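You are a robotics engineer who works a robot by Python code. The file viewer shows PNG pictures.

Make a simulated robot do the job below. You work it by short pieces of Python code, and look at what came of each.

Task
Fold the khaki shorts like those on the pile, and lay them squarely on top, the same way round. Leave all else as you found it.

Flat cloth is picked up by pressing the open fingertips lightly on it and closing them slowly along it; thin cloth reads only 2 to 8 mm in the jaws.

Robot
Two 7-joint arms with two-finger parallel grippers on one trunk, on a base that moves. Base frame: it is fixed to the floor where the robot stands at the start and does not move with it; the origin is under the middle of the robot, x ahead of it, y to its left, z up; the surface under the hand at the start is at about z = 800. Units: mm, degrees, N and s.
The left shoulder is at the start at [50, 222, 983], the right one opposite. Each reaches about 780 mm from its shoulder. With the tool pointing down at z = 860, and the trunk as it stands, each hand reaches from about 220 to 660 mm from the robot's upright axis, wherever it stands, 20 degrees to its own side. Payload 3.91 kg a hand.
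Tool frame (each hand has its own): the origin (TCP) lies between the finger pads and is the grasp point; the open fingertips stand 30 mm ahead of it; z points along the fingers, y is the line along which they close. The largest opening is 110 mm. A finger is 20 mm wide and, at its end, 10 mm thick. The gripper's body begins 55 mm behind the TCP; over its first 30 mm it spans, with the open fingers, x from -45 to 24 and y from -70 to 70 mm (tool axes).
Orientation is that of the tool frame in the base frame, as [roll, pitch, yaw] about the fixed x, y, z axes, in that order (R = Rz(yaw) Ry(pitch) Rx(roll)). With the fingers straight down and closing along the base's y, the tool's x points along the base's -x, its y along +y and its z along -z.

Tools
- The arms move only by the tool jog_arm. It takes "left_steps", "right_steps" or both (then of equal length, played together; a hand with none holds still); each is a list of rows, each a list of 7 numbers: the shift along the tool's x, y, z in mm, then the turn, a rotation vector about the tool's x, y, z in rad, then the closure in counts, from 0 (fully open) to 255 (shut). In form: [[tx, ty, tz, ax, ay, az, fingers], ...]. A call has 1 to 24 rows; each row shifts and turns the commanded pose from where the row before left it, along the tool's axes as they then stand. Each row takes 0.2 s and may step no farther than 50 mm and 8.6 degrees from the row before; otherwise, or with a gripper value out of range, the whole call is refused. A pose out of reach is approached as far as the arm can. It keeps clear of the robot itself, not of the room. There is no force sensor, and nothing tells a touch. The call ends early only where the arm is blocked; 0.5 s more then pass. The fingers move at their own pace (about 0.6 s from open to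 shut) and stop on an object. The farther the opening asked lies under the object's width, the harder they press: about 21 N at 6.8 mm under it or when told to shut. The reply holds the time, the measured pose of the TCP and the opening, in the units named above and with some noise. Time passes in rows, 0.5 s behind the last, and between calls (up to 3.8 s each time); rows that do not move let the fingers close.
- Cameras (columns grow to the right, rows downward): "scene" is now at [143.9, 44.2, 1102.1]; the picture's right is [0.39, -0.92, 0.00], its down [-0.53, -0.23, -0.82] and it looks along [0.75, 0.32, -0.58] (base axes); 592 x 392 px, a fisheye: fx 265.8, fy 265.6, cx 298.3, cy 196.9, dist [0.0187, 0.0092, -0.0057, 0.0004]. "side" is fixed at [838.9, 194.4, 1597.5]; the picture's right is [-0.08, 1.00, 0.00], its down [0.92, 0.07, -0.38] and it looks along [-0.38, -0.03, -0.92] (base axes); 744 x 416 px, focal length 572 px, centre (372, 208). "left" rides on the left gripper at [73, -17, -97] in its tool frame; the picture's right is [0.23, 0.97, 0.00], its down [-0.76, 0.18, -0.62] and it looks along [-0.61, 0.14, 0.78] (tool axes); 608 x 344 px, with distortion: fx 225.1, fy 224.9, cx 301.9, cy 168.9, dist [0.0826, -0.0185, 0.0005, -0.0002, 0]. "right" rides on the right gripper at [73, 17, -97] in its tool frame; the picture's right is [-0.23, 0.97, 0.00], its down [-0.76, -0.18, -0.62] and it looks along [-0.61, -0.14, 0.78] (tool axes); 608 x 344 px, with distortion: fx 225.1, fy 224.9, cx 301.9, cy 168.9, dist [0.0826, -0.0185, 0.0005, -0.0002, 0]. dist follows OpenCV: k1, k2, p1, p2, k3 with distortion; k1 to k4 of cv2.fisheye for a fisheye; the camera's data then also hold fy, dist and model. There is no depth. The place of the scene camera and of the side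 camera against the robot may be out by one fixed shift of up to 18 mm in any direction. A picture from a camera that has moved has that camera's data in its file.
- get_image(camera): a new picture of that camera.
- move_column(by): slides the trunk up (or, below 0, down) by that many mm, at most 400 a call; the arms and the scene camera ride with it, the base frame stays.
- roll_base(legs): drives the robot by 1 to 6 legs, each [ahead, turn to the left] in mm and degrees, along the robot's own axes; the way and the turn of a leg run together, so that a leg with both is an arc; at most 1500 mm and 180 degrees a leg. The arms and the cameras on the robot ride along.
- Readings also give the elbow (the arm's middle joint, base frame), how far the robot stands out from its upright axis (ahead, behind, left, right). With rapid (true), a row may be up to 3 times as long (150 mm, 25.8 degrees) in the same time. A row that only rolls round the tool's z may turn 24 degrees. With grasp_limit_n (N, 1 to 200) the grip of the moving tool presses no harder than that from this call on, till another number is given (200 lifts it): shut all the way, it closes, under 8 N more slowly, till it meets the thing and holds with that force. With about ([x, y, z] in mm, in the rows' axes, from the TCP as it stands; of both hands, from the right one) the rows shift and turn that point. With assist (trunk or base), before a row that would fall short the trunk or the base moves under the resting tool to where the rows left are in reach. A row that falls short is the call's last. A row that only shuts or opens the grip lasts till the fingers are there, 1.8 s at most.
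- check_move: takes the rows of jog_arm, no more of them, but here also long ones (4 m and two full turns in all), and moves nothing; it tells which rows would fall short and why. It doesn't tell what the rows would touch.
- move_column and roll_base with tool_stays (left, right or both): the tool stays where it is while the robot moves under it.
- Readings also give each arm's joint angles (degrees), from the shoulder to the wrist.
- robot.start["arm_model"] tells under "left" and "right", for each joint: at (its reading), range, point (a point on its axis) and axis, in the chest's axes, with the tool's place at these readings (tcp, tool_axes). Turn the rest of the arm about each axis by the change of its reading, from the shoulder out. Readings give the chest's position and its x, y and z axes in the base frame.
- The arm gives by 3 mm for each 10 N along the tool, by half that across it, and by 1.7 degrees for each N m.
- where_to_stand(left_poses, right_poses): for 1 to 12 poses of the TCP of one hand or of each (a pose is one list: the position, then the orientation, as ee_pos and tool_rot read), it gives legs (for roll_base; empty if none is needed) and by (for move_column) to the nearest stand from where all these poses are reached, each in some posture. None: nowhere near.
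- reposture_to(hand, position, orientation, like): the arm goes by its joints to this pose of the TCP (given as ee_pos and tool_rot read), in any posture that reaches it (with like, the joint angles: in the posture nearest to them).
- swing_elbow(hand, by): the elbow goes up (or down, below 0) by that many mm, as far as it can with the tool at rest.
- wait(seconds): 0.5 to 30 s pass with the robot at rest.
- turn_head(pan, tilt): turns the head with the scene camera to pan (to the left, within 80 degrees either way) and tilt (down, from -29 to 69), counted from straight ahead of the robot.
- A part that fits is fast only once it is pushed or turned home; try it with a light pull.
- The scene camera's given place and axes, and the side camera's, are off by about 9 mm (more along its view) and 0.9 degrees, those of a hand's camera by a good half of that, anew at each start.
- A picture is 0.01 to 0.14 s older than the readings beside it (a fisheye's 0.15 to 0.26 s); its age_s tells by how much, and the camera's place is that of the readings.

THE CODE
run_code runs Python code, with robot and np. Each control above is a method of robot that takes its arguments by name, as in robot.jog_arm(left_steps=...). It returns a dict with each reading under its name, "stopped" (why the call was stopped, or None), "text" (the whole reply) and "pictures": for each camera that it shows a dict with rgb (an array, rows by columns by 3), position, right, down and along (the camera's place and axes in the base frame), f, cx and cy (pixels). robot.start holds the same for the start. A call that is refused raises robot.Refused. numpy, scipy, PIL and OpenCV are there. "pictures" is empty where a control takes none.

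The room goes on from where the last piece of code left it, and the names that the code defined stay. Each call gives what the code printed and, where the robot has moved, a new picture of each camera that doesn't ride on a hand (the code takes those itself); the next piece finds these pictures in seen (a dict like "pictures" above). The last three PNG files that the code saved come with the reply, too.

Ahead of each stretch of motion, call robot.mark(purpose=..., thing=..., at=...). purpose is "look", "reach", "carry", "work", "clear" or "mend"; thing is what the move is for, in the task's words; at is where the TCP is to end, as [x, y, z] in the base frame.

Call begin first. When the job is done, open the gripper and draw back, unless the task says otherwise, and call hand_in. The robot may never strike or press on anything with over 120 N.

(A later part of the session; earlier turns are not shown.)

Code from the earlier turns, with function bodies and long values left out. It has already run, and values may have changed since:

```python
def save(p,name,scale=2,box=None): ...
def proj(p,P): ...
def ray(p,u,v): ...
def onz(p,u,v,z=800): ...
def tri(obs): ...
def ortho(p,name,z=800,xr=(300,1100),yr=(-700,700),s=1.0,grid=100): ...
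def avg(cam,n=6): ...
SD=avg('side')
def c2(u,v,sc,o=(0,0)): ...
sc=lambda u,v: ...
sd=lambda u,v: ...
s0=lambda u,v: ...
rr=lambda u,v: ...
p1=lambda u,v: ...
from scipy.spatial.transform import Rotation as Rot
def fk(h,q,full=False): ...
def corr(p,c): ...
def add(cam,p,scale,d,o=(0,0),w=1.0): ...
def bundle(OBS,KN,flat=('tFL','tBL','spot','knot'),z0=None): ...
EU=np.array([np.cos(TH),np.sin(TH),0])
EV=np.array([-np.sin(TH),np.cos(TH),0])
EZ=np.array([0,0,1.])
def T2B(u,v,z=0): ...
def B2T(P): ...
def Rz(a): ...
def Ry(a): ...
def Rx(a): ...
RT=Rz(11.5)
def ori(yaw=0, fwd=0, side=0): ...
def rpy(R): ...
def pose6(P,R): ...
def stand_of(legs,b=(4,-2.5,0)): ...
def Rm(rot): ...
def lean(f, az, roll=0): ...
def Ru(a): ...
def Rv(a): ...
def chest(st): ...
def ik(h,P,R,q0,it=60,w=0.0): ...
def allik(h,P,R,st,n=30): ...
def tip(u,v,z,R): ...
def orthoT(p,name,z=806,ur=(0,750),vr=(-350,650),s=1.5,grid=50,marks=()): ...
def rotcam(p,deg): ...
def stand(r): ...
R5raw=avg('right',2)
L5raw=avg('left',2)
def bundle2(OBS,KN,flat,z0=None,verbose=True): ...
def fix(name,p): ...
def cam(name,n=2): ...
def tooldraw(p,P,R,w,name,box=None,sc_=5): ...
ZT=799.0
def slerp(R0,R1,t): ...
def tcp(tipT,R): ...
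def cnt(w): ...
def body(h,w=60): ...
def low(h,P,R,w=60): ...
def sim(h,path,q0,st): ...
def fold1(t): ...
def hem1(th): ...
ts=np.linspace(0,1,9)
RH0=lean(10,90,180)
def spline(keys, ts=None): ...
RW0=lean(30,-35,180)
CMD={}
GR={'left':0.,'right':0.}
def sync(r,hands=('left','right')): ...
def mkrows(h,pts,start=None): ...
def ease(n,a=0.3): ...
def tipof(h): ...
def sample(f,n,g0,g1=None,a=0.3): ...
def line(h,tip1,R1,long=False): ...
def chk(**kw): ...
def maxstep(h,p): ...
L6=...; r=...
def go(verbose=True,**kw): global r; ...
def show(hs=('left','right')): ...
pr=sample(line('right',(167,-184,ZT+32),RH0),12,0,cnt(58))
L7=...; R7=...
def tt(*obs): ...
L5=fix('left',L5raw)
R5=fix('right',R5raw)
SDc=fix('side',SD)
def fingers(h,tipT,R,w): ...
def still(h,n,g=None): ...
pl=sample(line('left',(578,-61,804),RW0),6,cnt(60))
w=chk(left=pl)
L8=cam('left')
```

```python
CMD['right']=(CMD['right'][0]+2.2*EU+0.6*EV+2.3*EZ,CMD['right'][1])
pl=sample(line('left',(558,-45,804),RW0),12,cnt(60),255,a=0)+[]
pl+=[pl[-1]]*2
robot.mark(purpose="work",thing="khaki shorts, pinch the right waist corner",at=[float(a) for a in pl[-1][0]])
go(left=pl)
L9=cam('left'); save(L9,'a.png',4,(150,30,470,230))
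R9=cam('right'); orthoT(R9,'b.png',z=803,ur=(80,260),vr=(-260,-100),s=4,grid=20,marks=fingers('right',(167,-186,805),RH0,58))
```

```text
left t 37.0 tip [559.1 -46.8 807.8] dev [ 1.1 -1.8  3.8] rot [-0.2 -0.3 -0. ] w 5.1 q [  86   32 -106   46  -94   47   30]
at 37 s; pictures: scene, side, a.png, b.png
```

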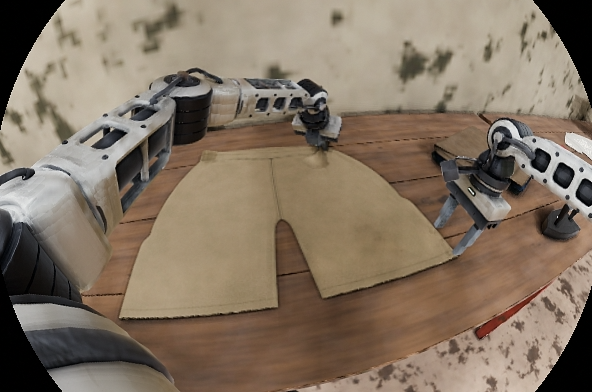

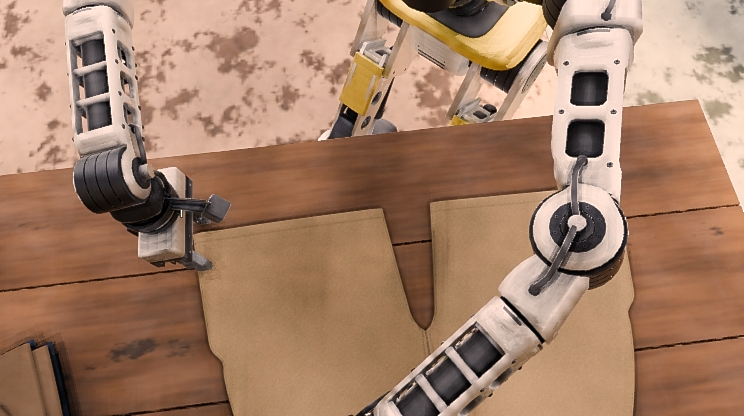

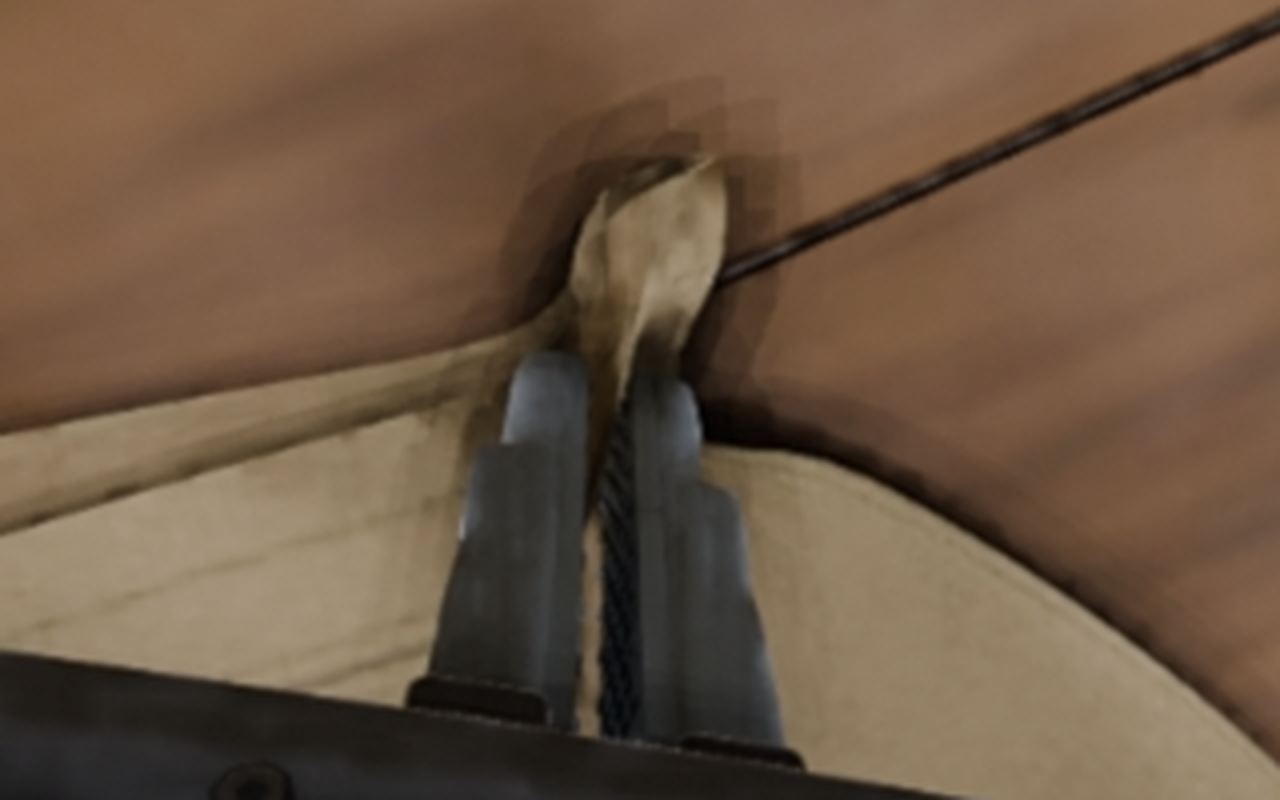

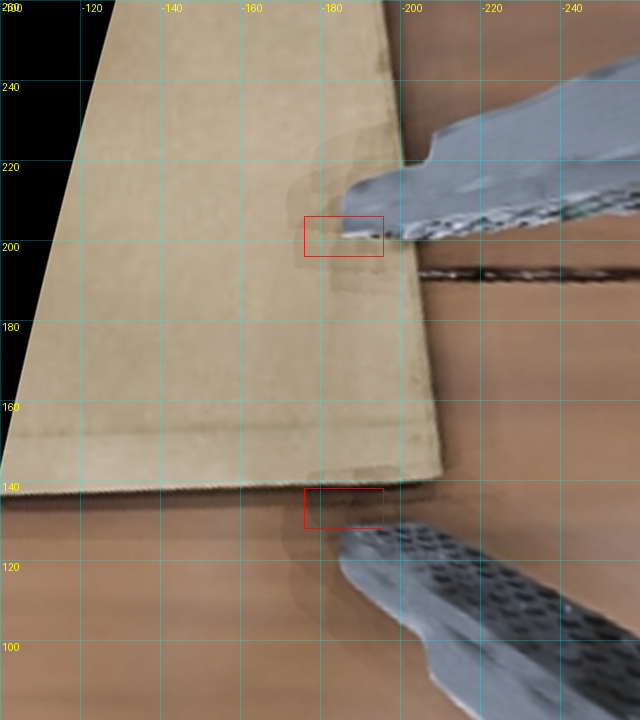

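```python
pr=sample(line('right',(179,-186,800.8),RH0),6,cnt(58))
robot.mark(purpose="reach",thing="khaki shorts, right hem corner",at=[float(a) for a in pr[-1][0]])
go(right=pr)
dz=B2T(np.array(r['right_ee_pos'])+30*Rm(r['right_tool_rot'])[:,2])[2]-tipof('right')[2]
if 1.2<dz<6:
    pr=sample(line('right',(204,-185,800.8),RH0),12,cnt(58),255,a=0); pr+=[pr[-1]]*2
    robot.mark(purpose="work",thing="khaki shorts, pinch the right hem corner",at=[float(a) for a in pr[-1][0]])
    go(right=pr)
R10=cam('right'); save(R10,'a.png',4,(150,30,470,230))
P10=cam('scene'); orthoT(P10,'b.png',z=803)
```

```text
right t 39.5 tip [ 176.7 -185.8  803.5] dev [-2.3  0.2  2.7] rot [ 0.   0.3 -0.1] w 55.0 q [ 86   8 -98  54 -78  80 -90]
right t 42.4 tip [ 203.3 -183.8  804.4] dev [-0.7  1.2  3.6] rot [-0.2  0.1  0.2] w 9.5 q [ 85   0 -98  43 -78  82 -94]
at 42 s; pictures: scene, side, a.png, b.png
```

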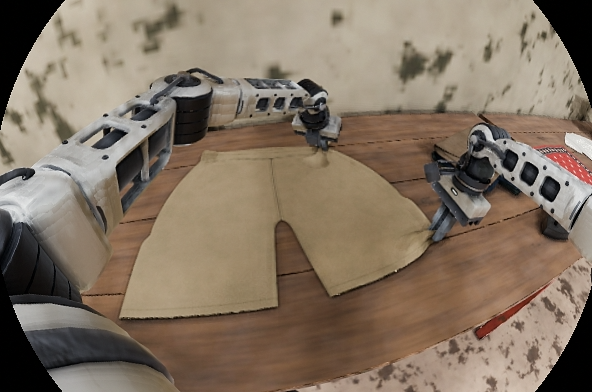

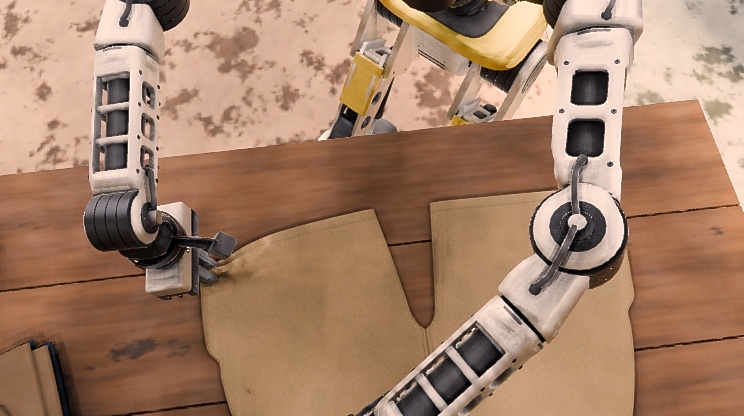

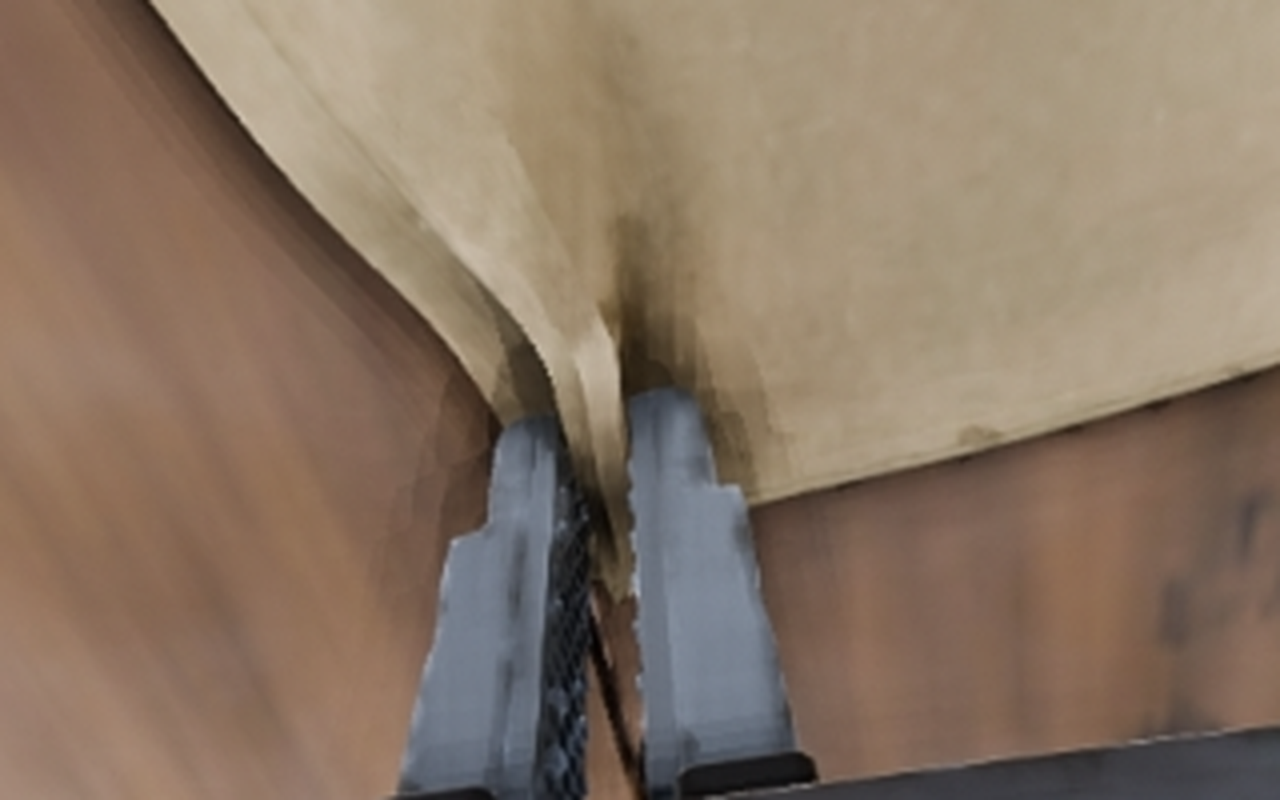

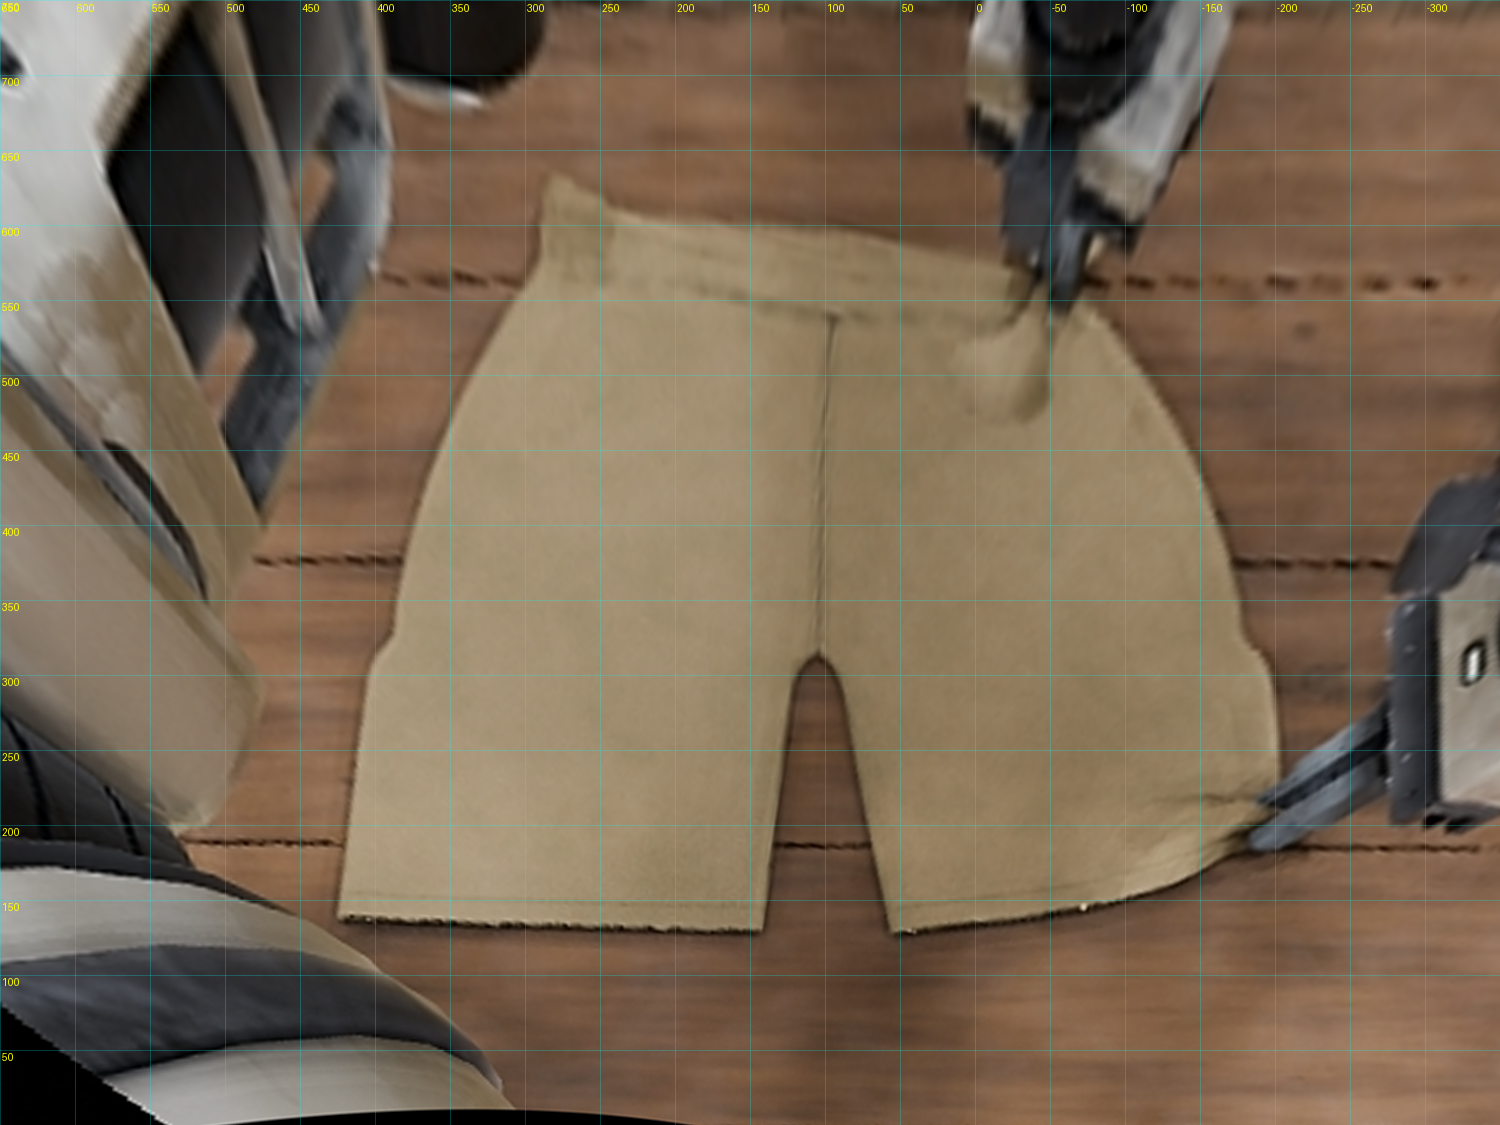

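```python
fH=spline([(tipof('right'),RH0),((208,-158,ZT+105),Rv(-5)@RH0),((238,-70,ZT+190),Rv(-14)@Ru(6)@RH0),((274,30,ZT+222),Rv(-24)@Ru(14)@RH0),((295,110,ZT+212),Rv(-30)@Ru(20)@RH0)])
fW=spline([(tipof('left'),RW0),((562,-18,ZT+88),Ru(-8)@RW0),((570,75,ZT+145),Ru(-18)@RW0),((576,182,ZT+118),Ru(-27)@RW0),((578,240,ZT+40),Ru(-35)@RW0)])
print([round(np.linalg.norm(fW(t)[0]-fH(t)[0])) for t in ts])
def part(f,a,b): return lambda t:f(a+(b-a)*t)
w=chk(left=sample(fW,20,255),right=sample(fH,20,255))
if 'every row' in w['text']:
    pl=sample(part(fW,0,.55),12,255,a=0.25); pr=sample(part(fH,0,.55),12,255,a=0.25); print(maxstep('left',pl),maxstep('right',pr))
    robot.mark(purpose="work",thing="khaki shorts, fold the right half over the left",at=[float(a) for a in pr[-1][0]])
    go(left=pl,right=pr)
    save(cam('left'),'a.png',2); save(cam('right'),'b.png',2); save(cam('scene'),'c.png',3)
```

```text
[381, 382, 381, 374, 365, 358, 354, 353, 356]
every row is in reach
(np.float64(27.6), np.float64(2.4)) (np.float64(29.4), np.float64(2.8))
left t 45.3 tip [570.8  95.8 946.5] dev [-0.8 -2.3  1. ] rot [0.1 0.2 0.2] w 5.0 q [ 97  71 -97  79 -86  46  22]
right t 45.3 tip [244.2 -47.9 998. ] dev [-1.5  1.3 -2.1] rot [-0.1 -0.3 -0. ] w 8.8 q [101   2 -85  66 -71  78 -73]
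at 46 s; pictures: scene, side, a.png, b.png, c.png
```

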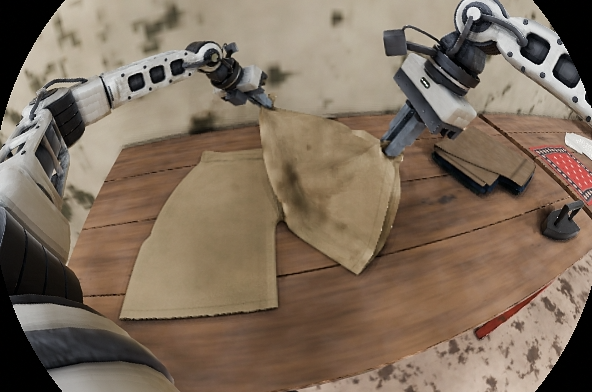

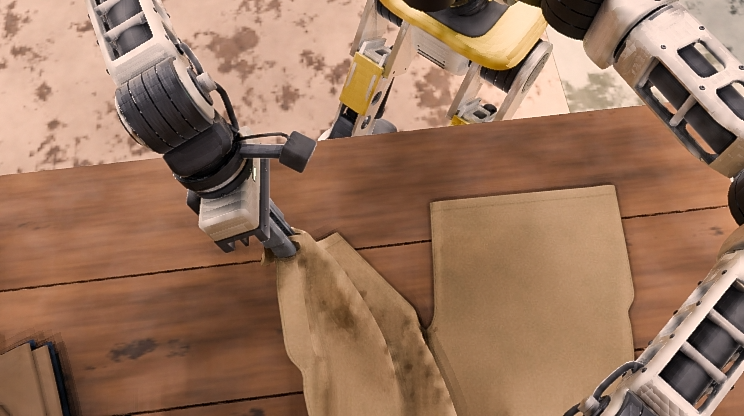

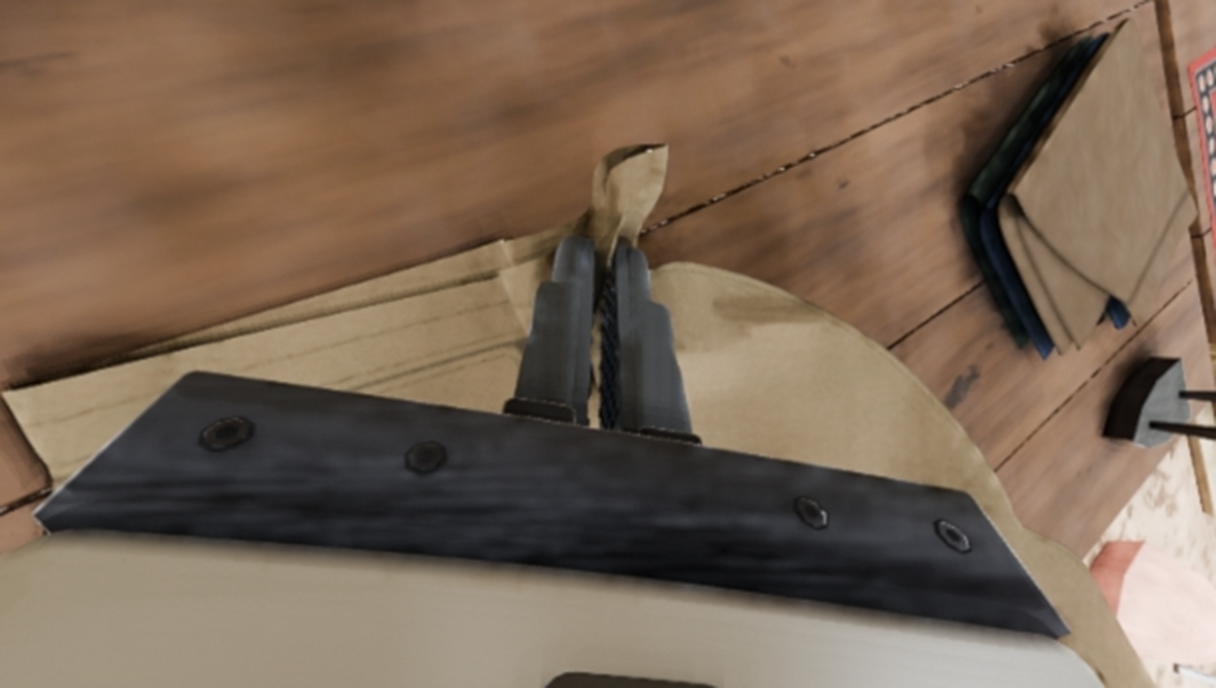

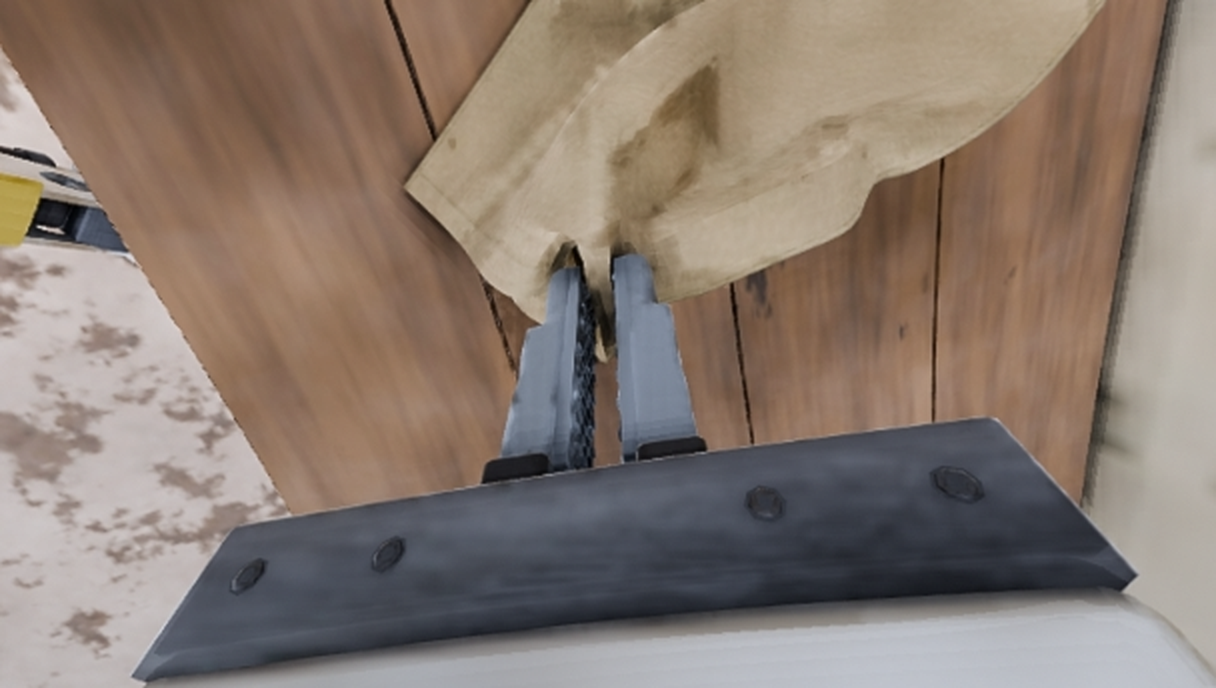

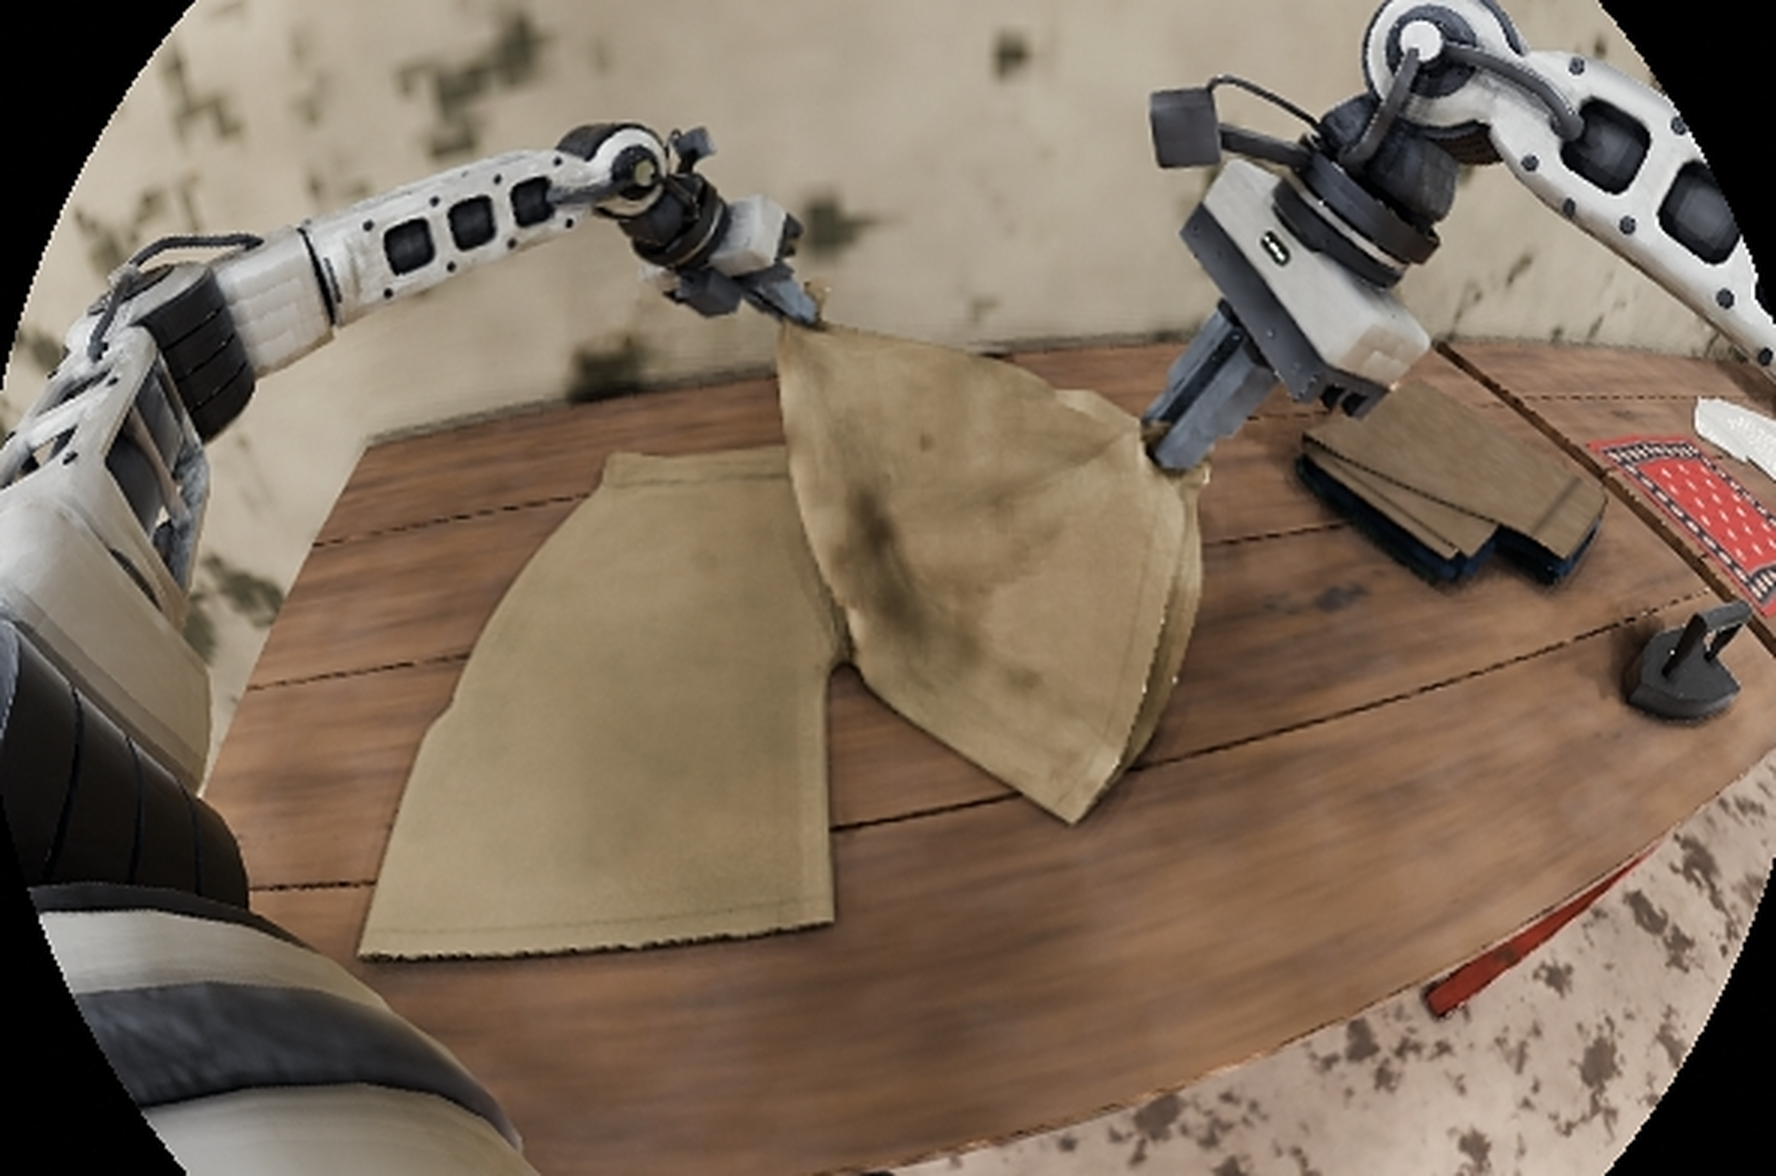

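```python
L11=cam('left')
pl=sample(part(fW,.55,1),10,255,a=0.3); pr=sample(part(fH,.55,1),10,255,a=0.3); print(maxstep('left',pl),maxstep('right',pr))
robot.mark(purpose="work",thing="khaki shorts, fold the right half over the left",at=[float(a) for a in pl[-1][0]])
go(left=pl,right=pr)
L12=cam('left'); save(L12,'a.png',2.5); save(cam('right'),'b.png',2); save(cam('scene'),'c.png',3)
```

```text
(np.float64(27.8), np.float64(2.1)) (np.float64(24.0), np.float64(3.0))
left t 48.1 tip [577.6 241.  841.1] dev [-0.4  1.   2.1] rot [ 0.  -0.2  0.1] w 4.8 q [ 72  87 -98  72 -16  29 -49]
right t 48.1 tip [ 292.9  109.4 1007.4] dev [-2.1 -0.6 -3.6] rot [-0.1 -0.2  0.1] w 3.3 q [ 98  -9 -83  69 -74  58 -66]
at 49 s; pictures: scene, side, a.png, b.png, c.png
```

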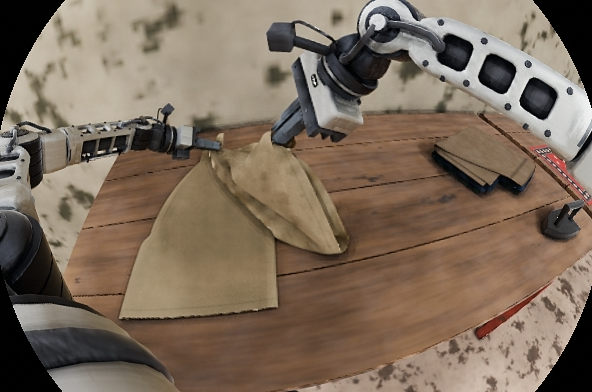

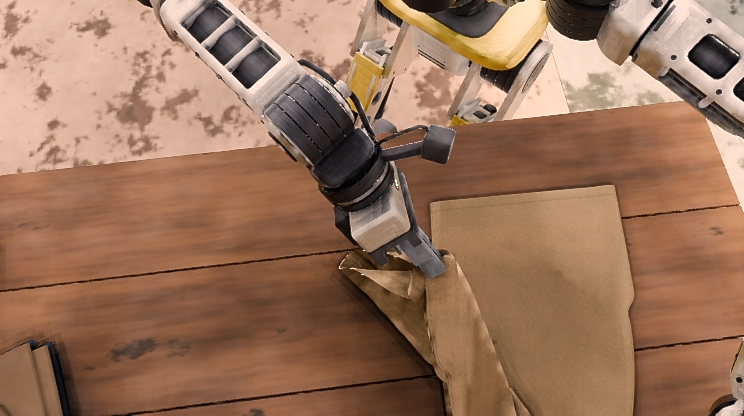

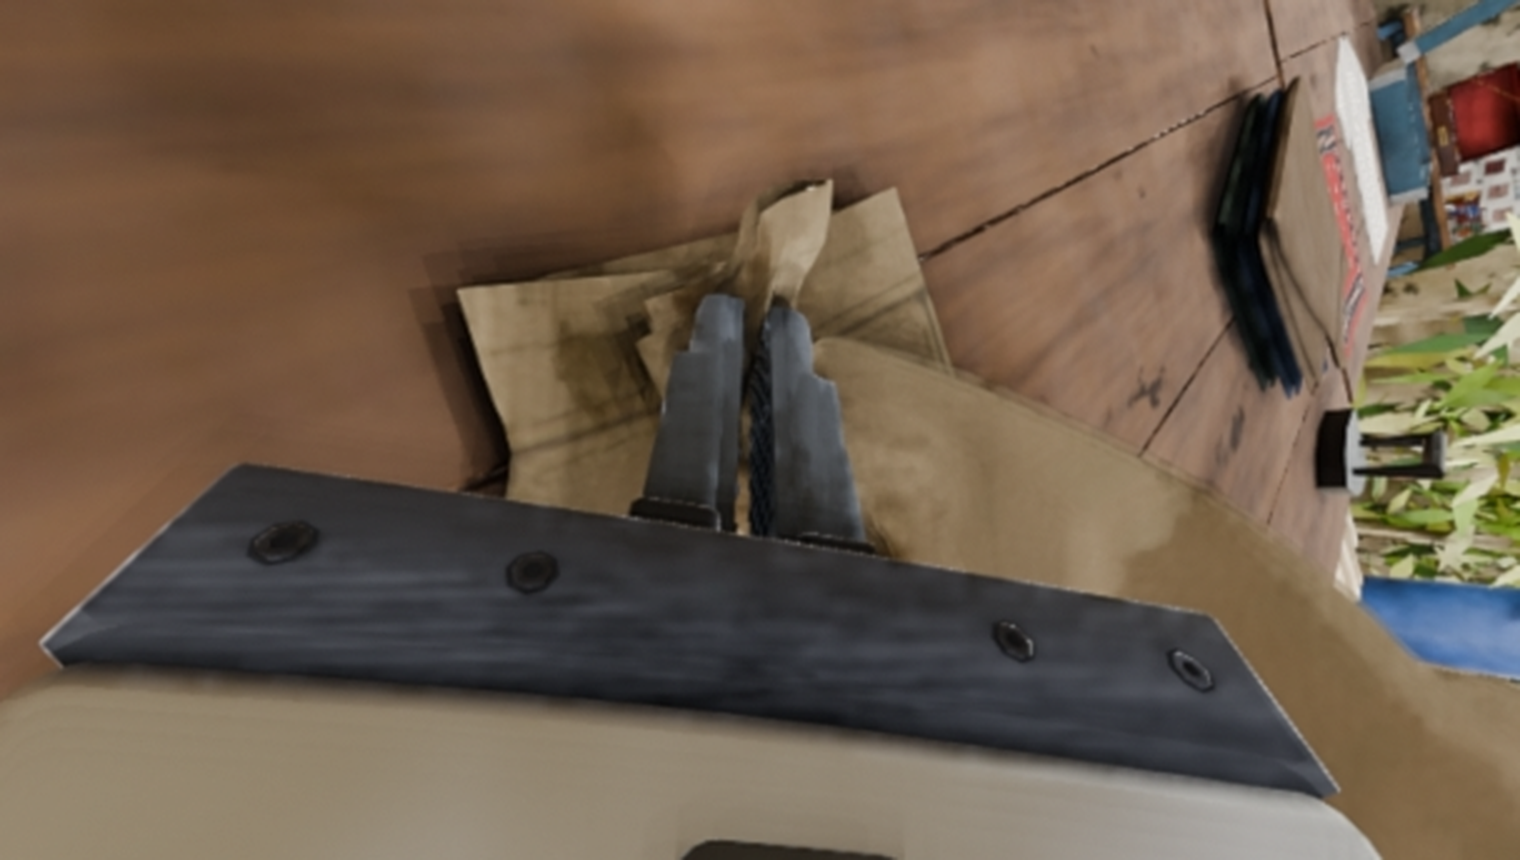

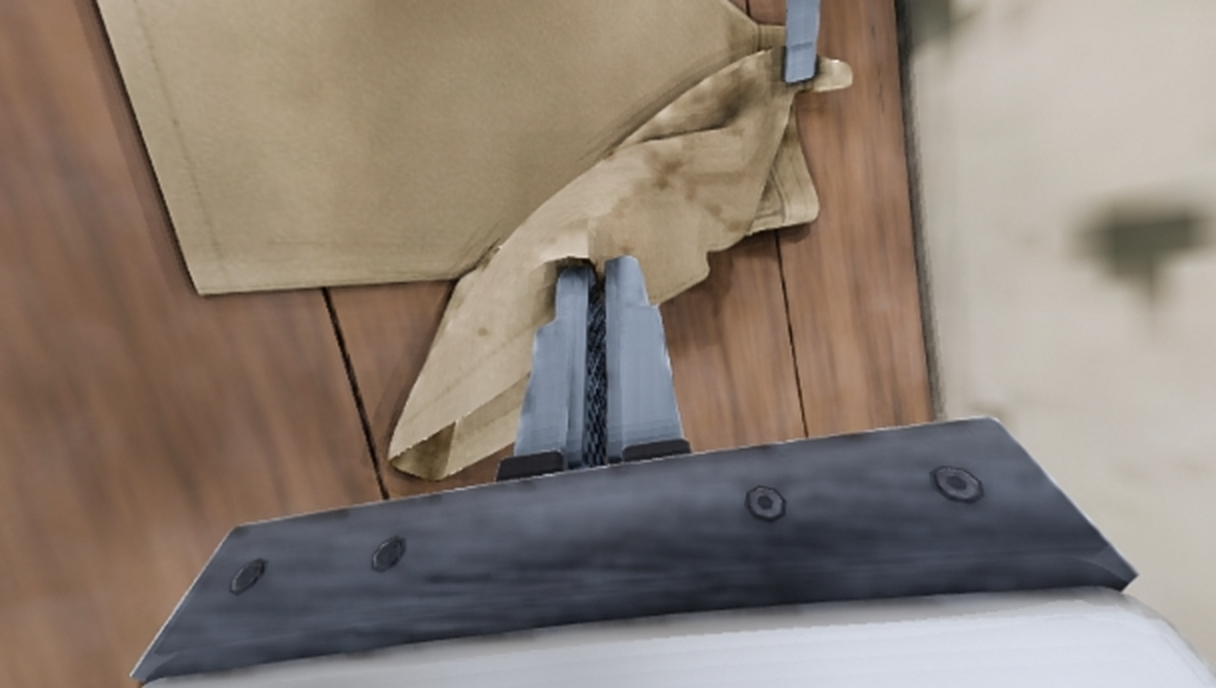

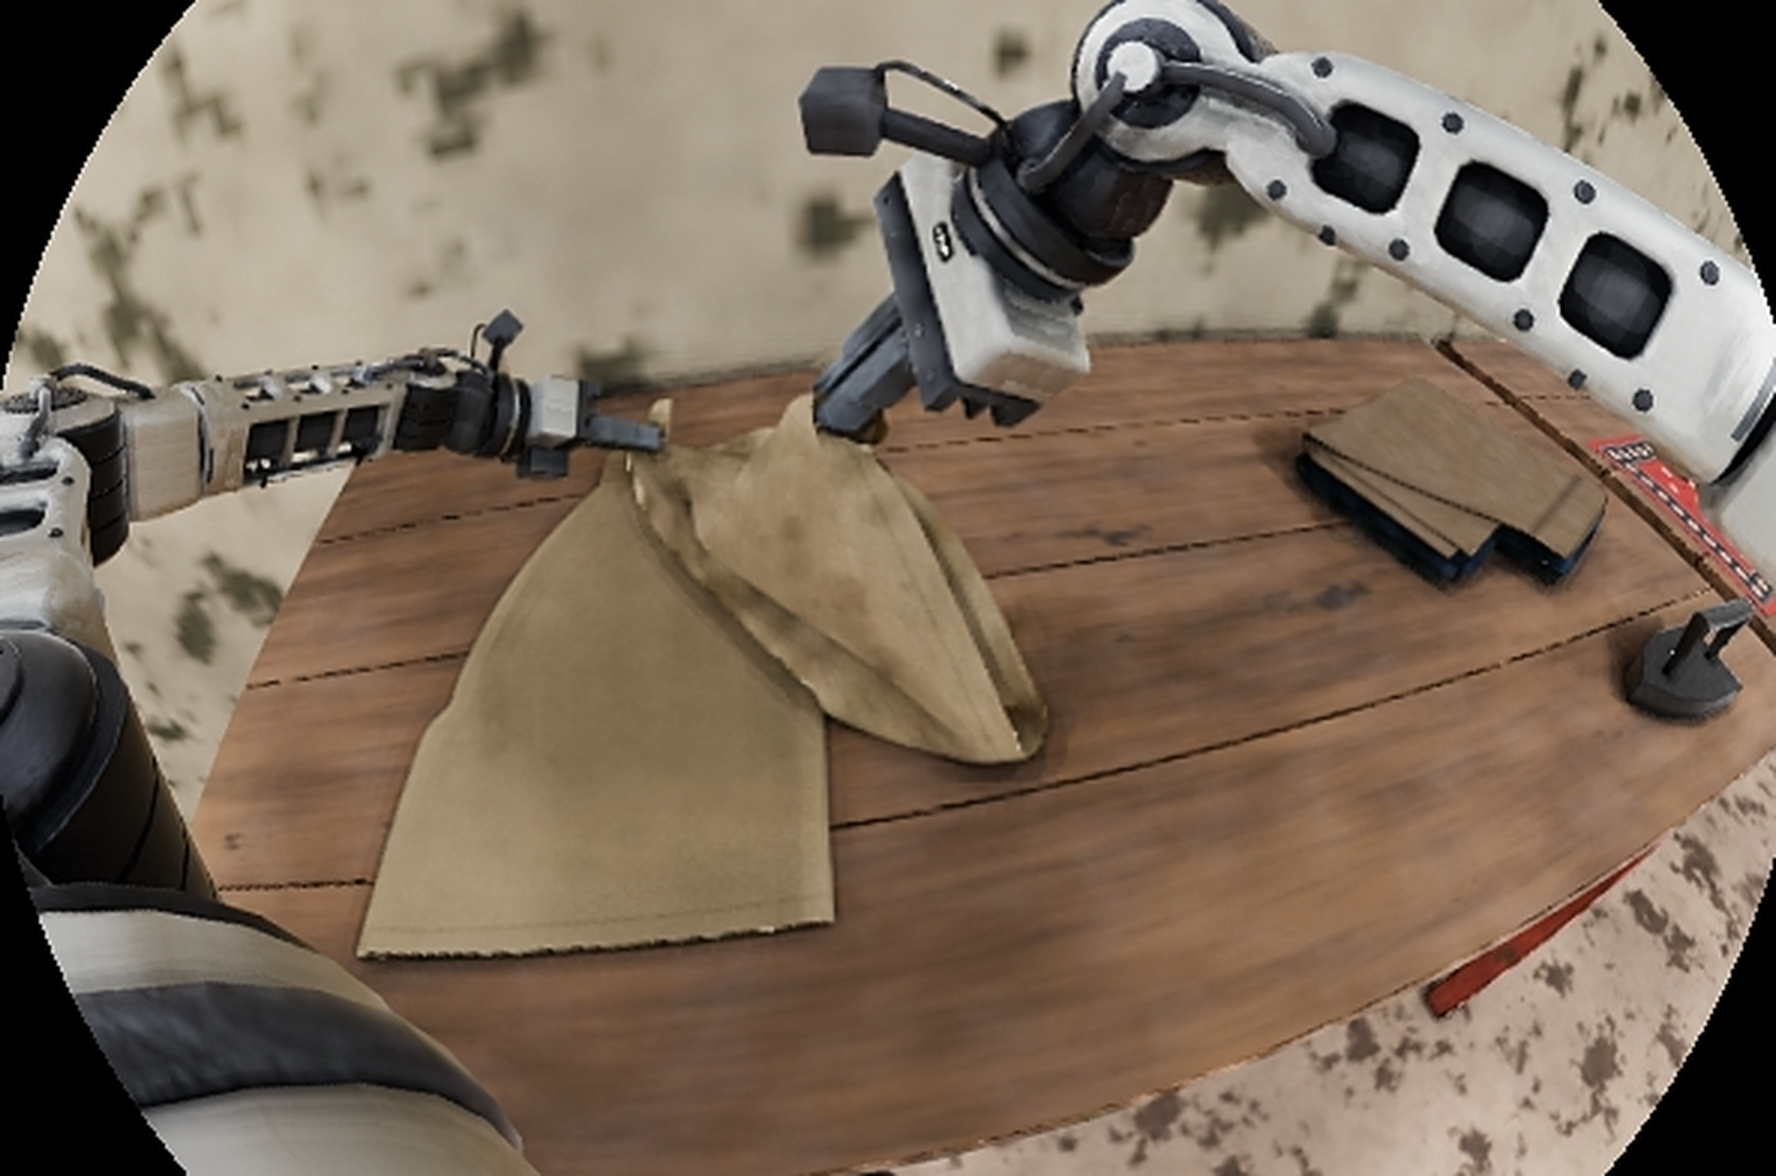

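```python
print('lower corner',tt((L11,2,392,2),(L12,458,290,2.5)), B2T(onz(L12,*c2(458,290,2.5),z=815)))
for z in(805,815,825): print('fold',B2T(onz(L12,*c2(893,188,2.5),z=z)))
R12=cam('right')
print('fold',tt((L12,893,188,2.5),(R12,818,221,2)))
print('tip',tt((L12,831,180,2.5),(R12,851,85,2)))
orthoT(L12,'a.png',z=812,ur=(450,680),vr=(0,360),s=4,grid=20)
save(R12,'b.png',7,(320,0,470,150))
```

```text
lower corner (array([613.5, 288.9, 809.9]), array([0.6, 0.6])) [613.  290.5 815. ]
fold [605.5 103.4 805. ]
fold [604.1 119.  815. ]
fold [602.7 134.7 825. ]
fold (array([604.4, 120. , 816.3]), array([0.7, 0.7]))
tip (array([603.1, 219.1, 864.2]), array([0.5, 0.5]))
at 49 s; pictures: a.png, b.png
```

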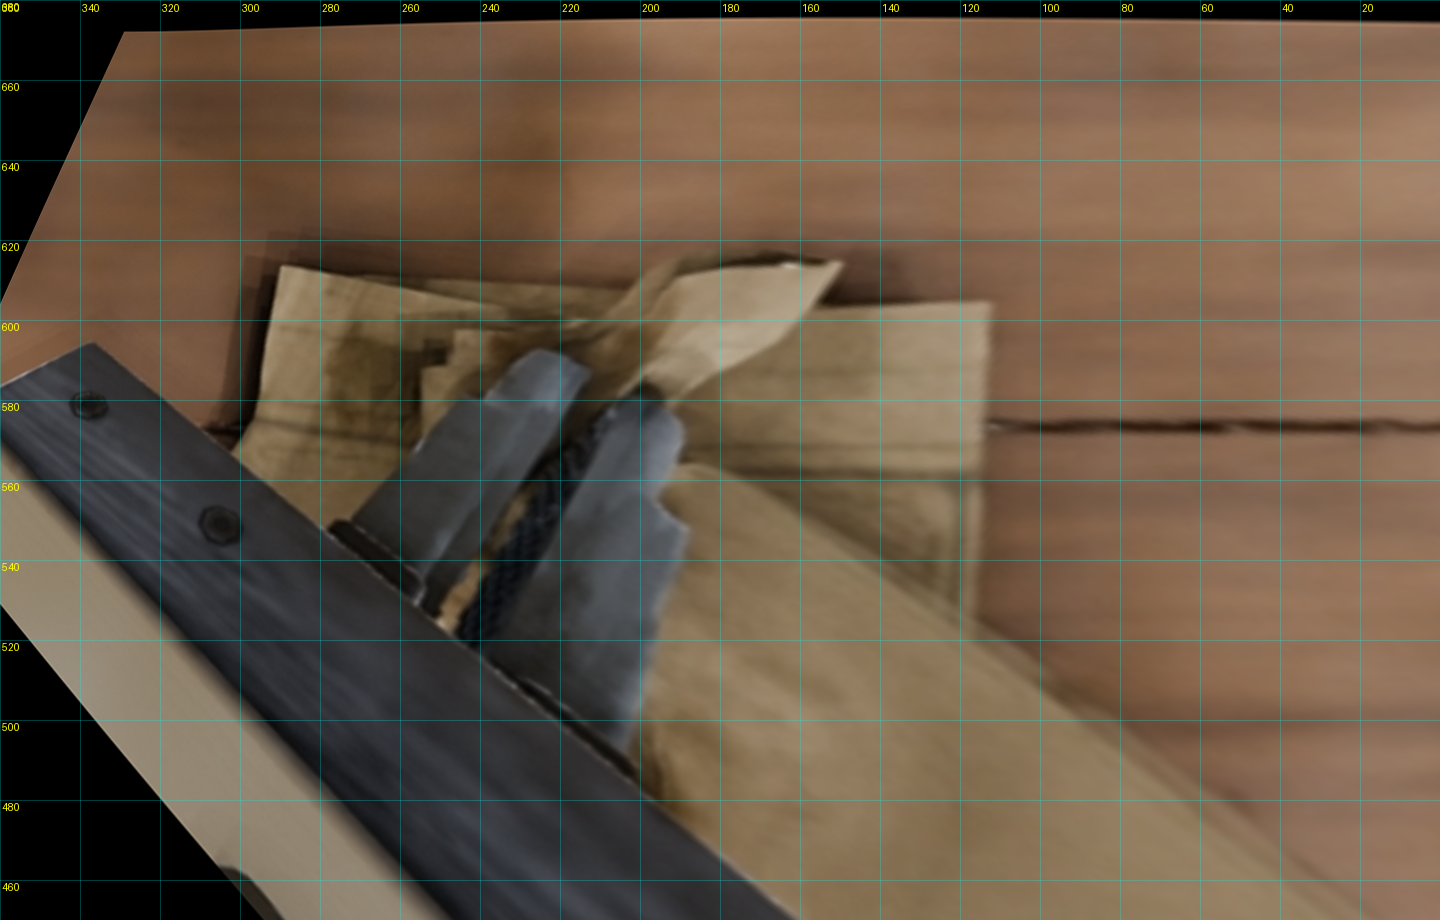

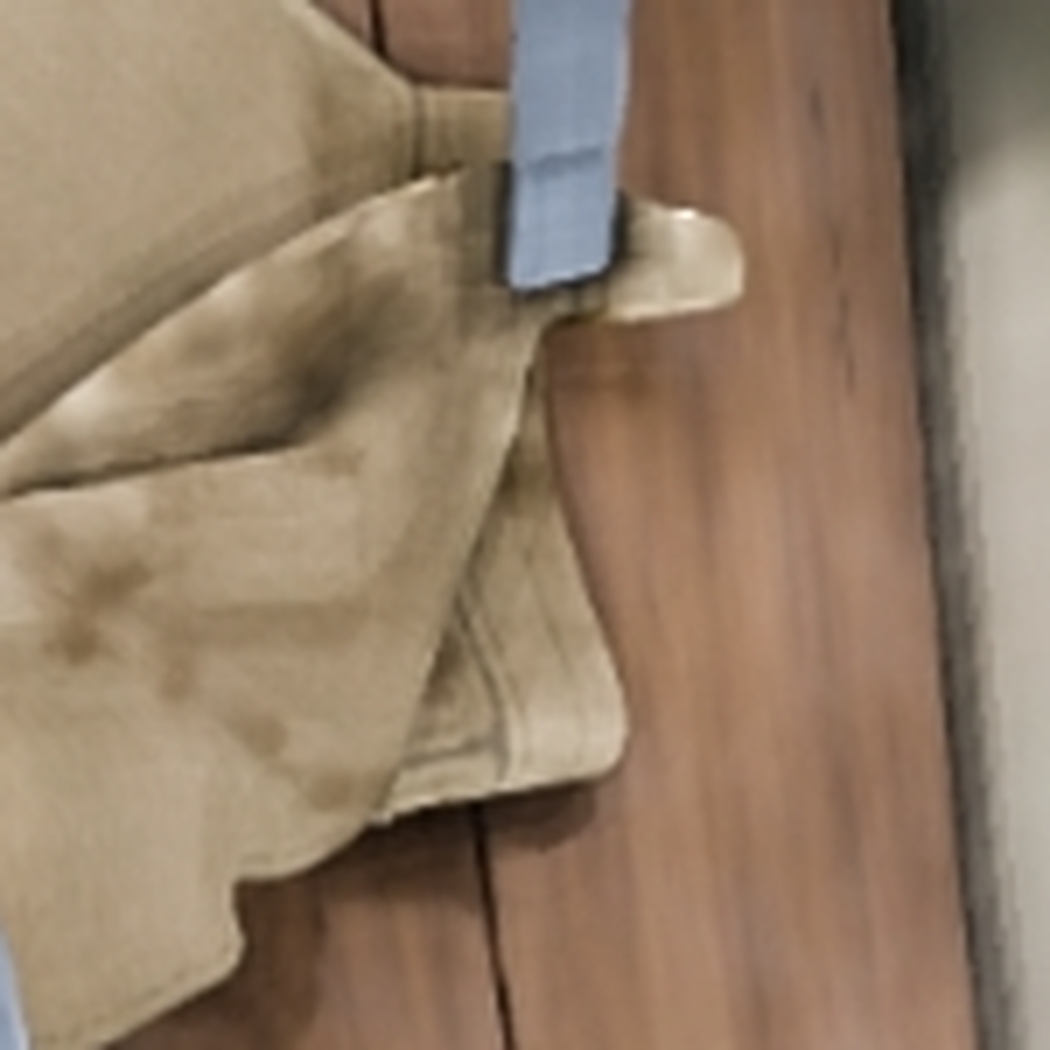

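```python
robot.mark(purpose="work",thing="khaki shorts, fold the right half over the left",at=r['right_ee_pos'])
r=robot.roll_base(legs=[[0,28]],tool_stays='both')
print(r['stopped']); print(stand(r)); show()
save(cam('scene'),'c.png',2)
```

```text
None
(np.float64(-178.62947799356812), np.float64(200.82334568689703), -17.4, np.float64(1093.9))
left t 54.0 tip [578.1 232.6 840.9] dev [ 0.1 -7.4  1.9] rot [ 0.  -0.  -0.6] w 4.8 q [ 79  34 -99  36 -25  41 -43]
right t 54.0 tip [ 292.8  104.  1008.4] dev [-2.2 -6.  -2.6] rot [-0.  -0.1 -0.2] w 3.3 q [102  30 -89 101 -84  53 -42]
at 54 s; pictures: scene, side, c.png
```

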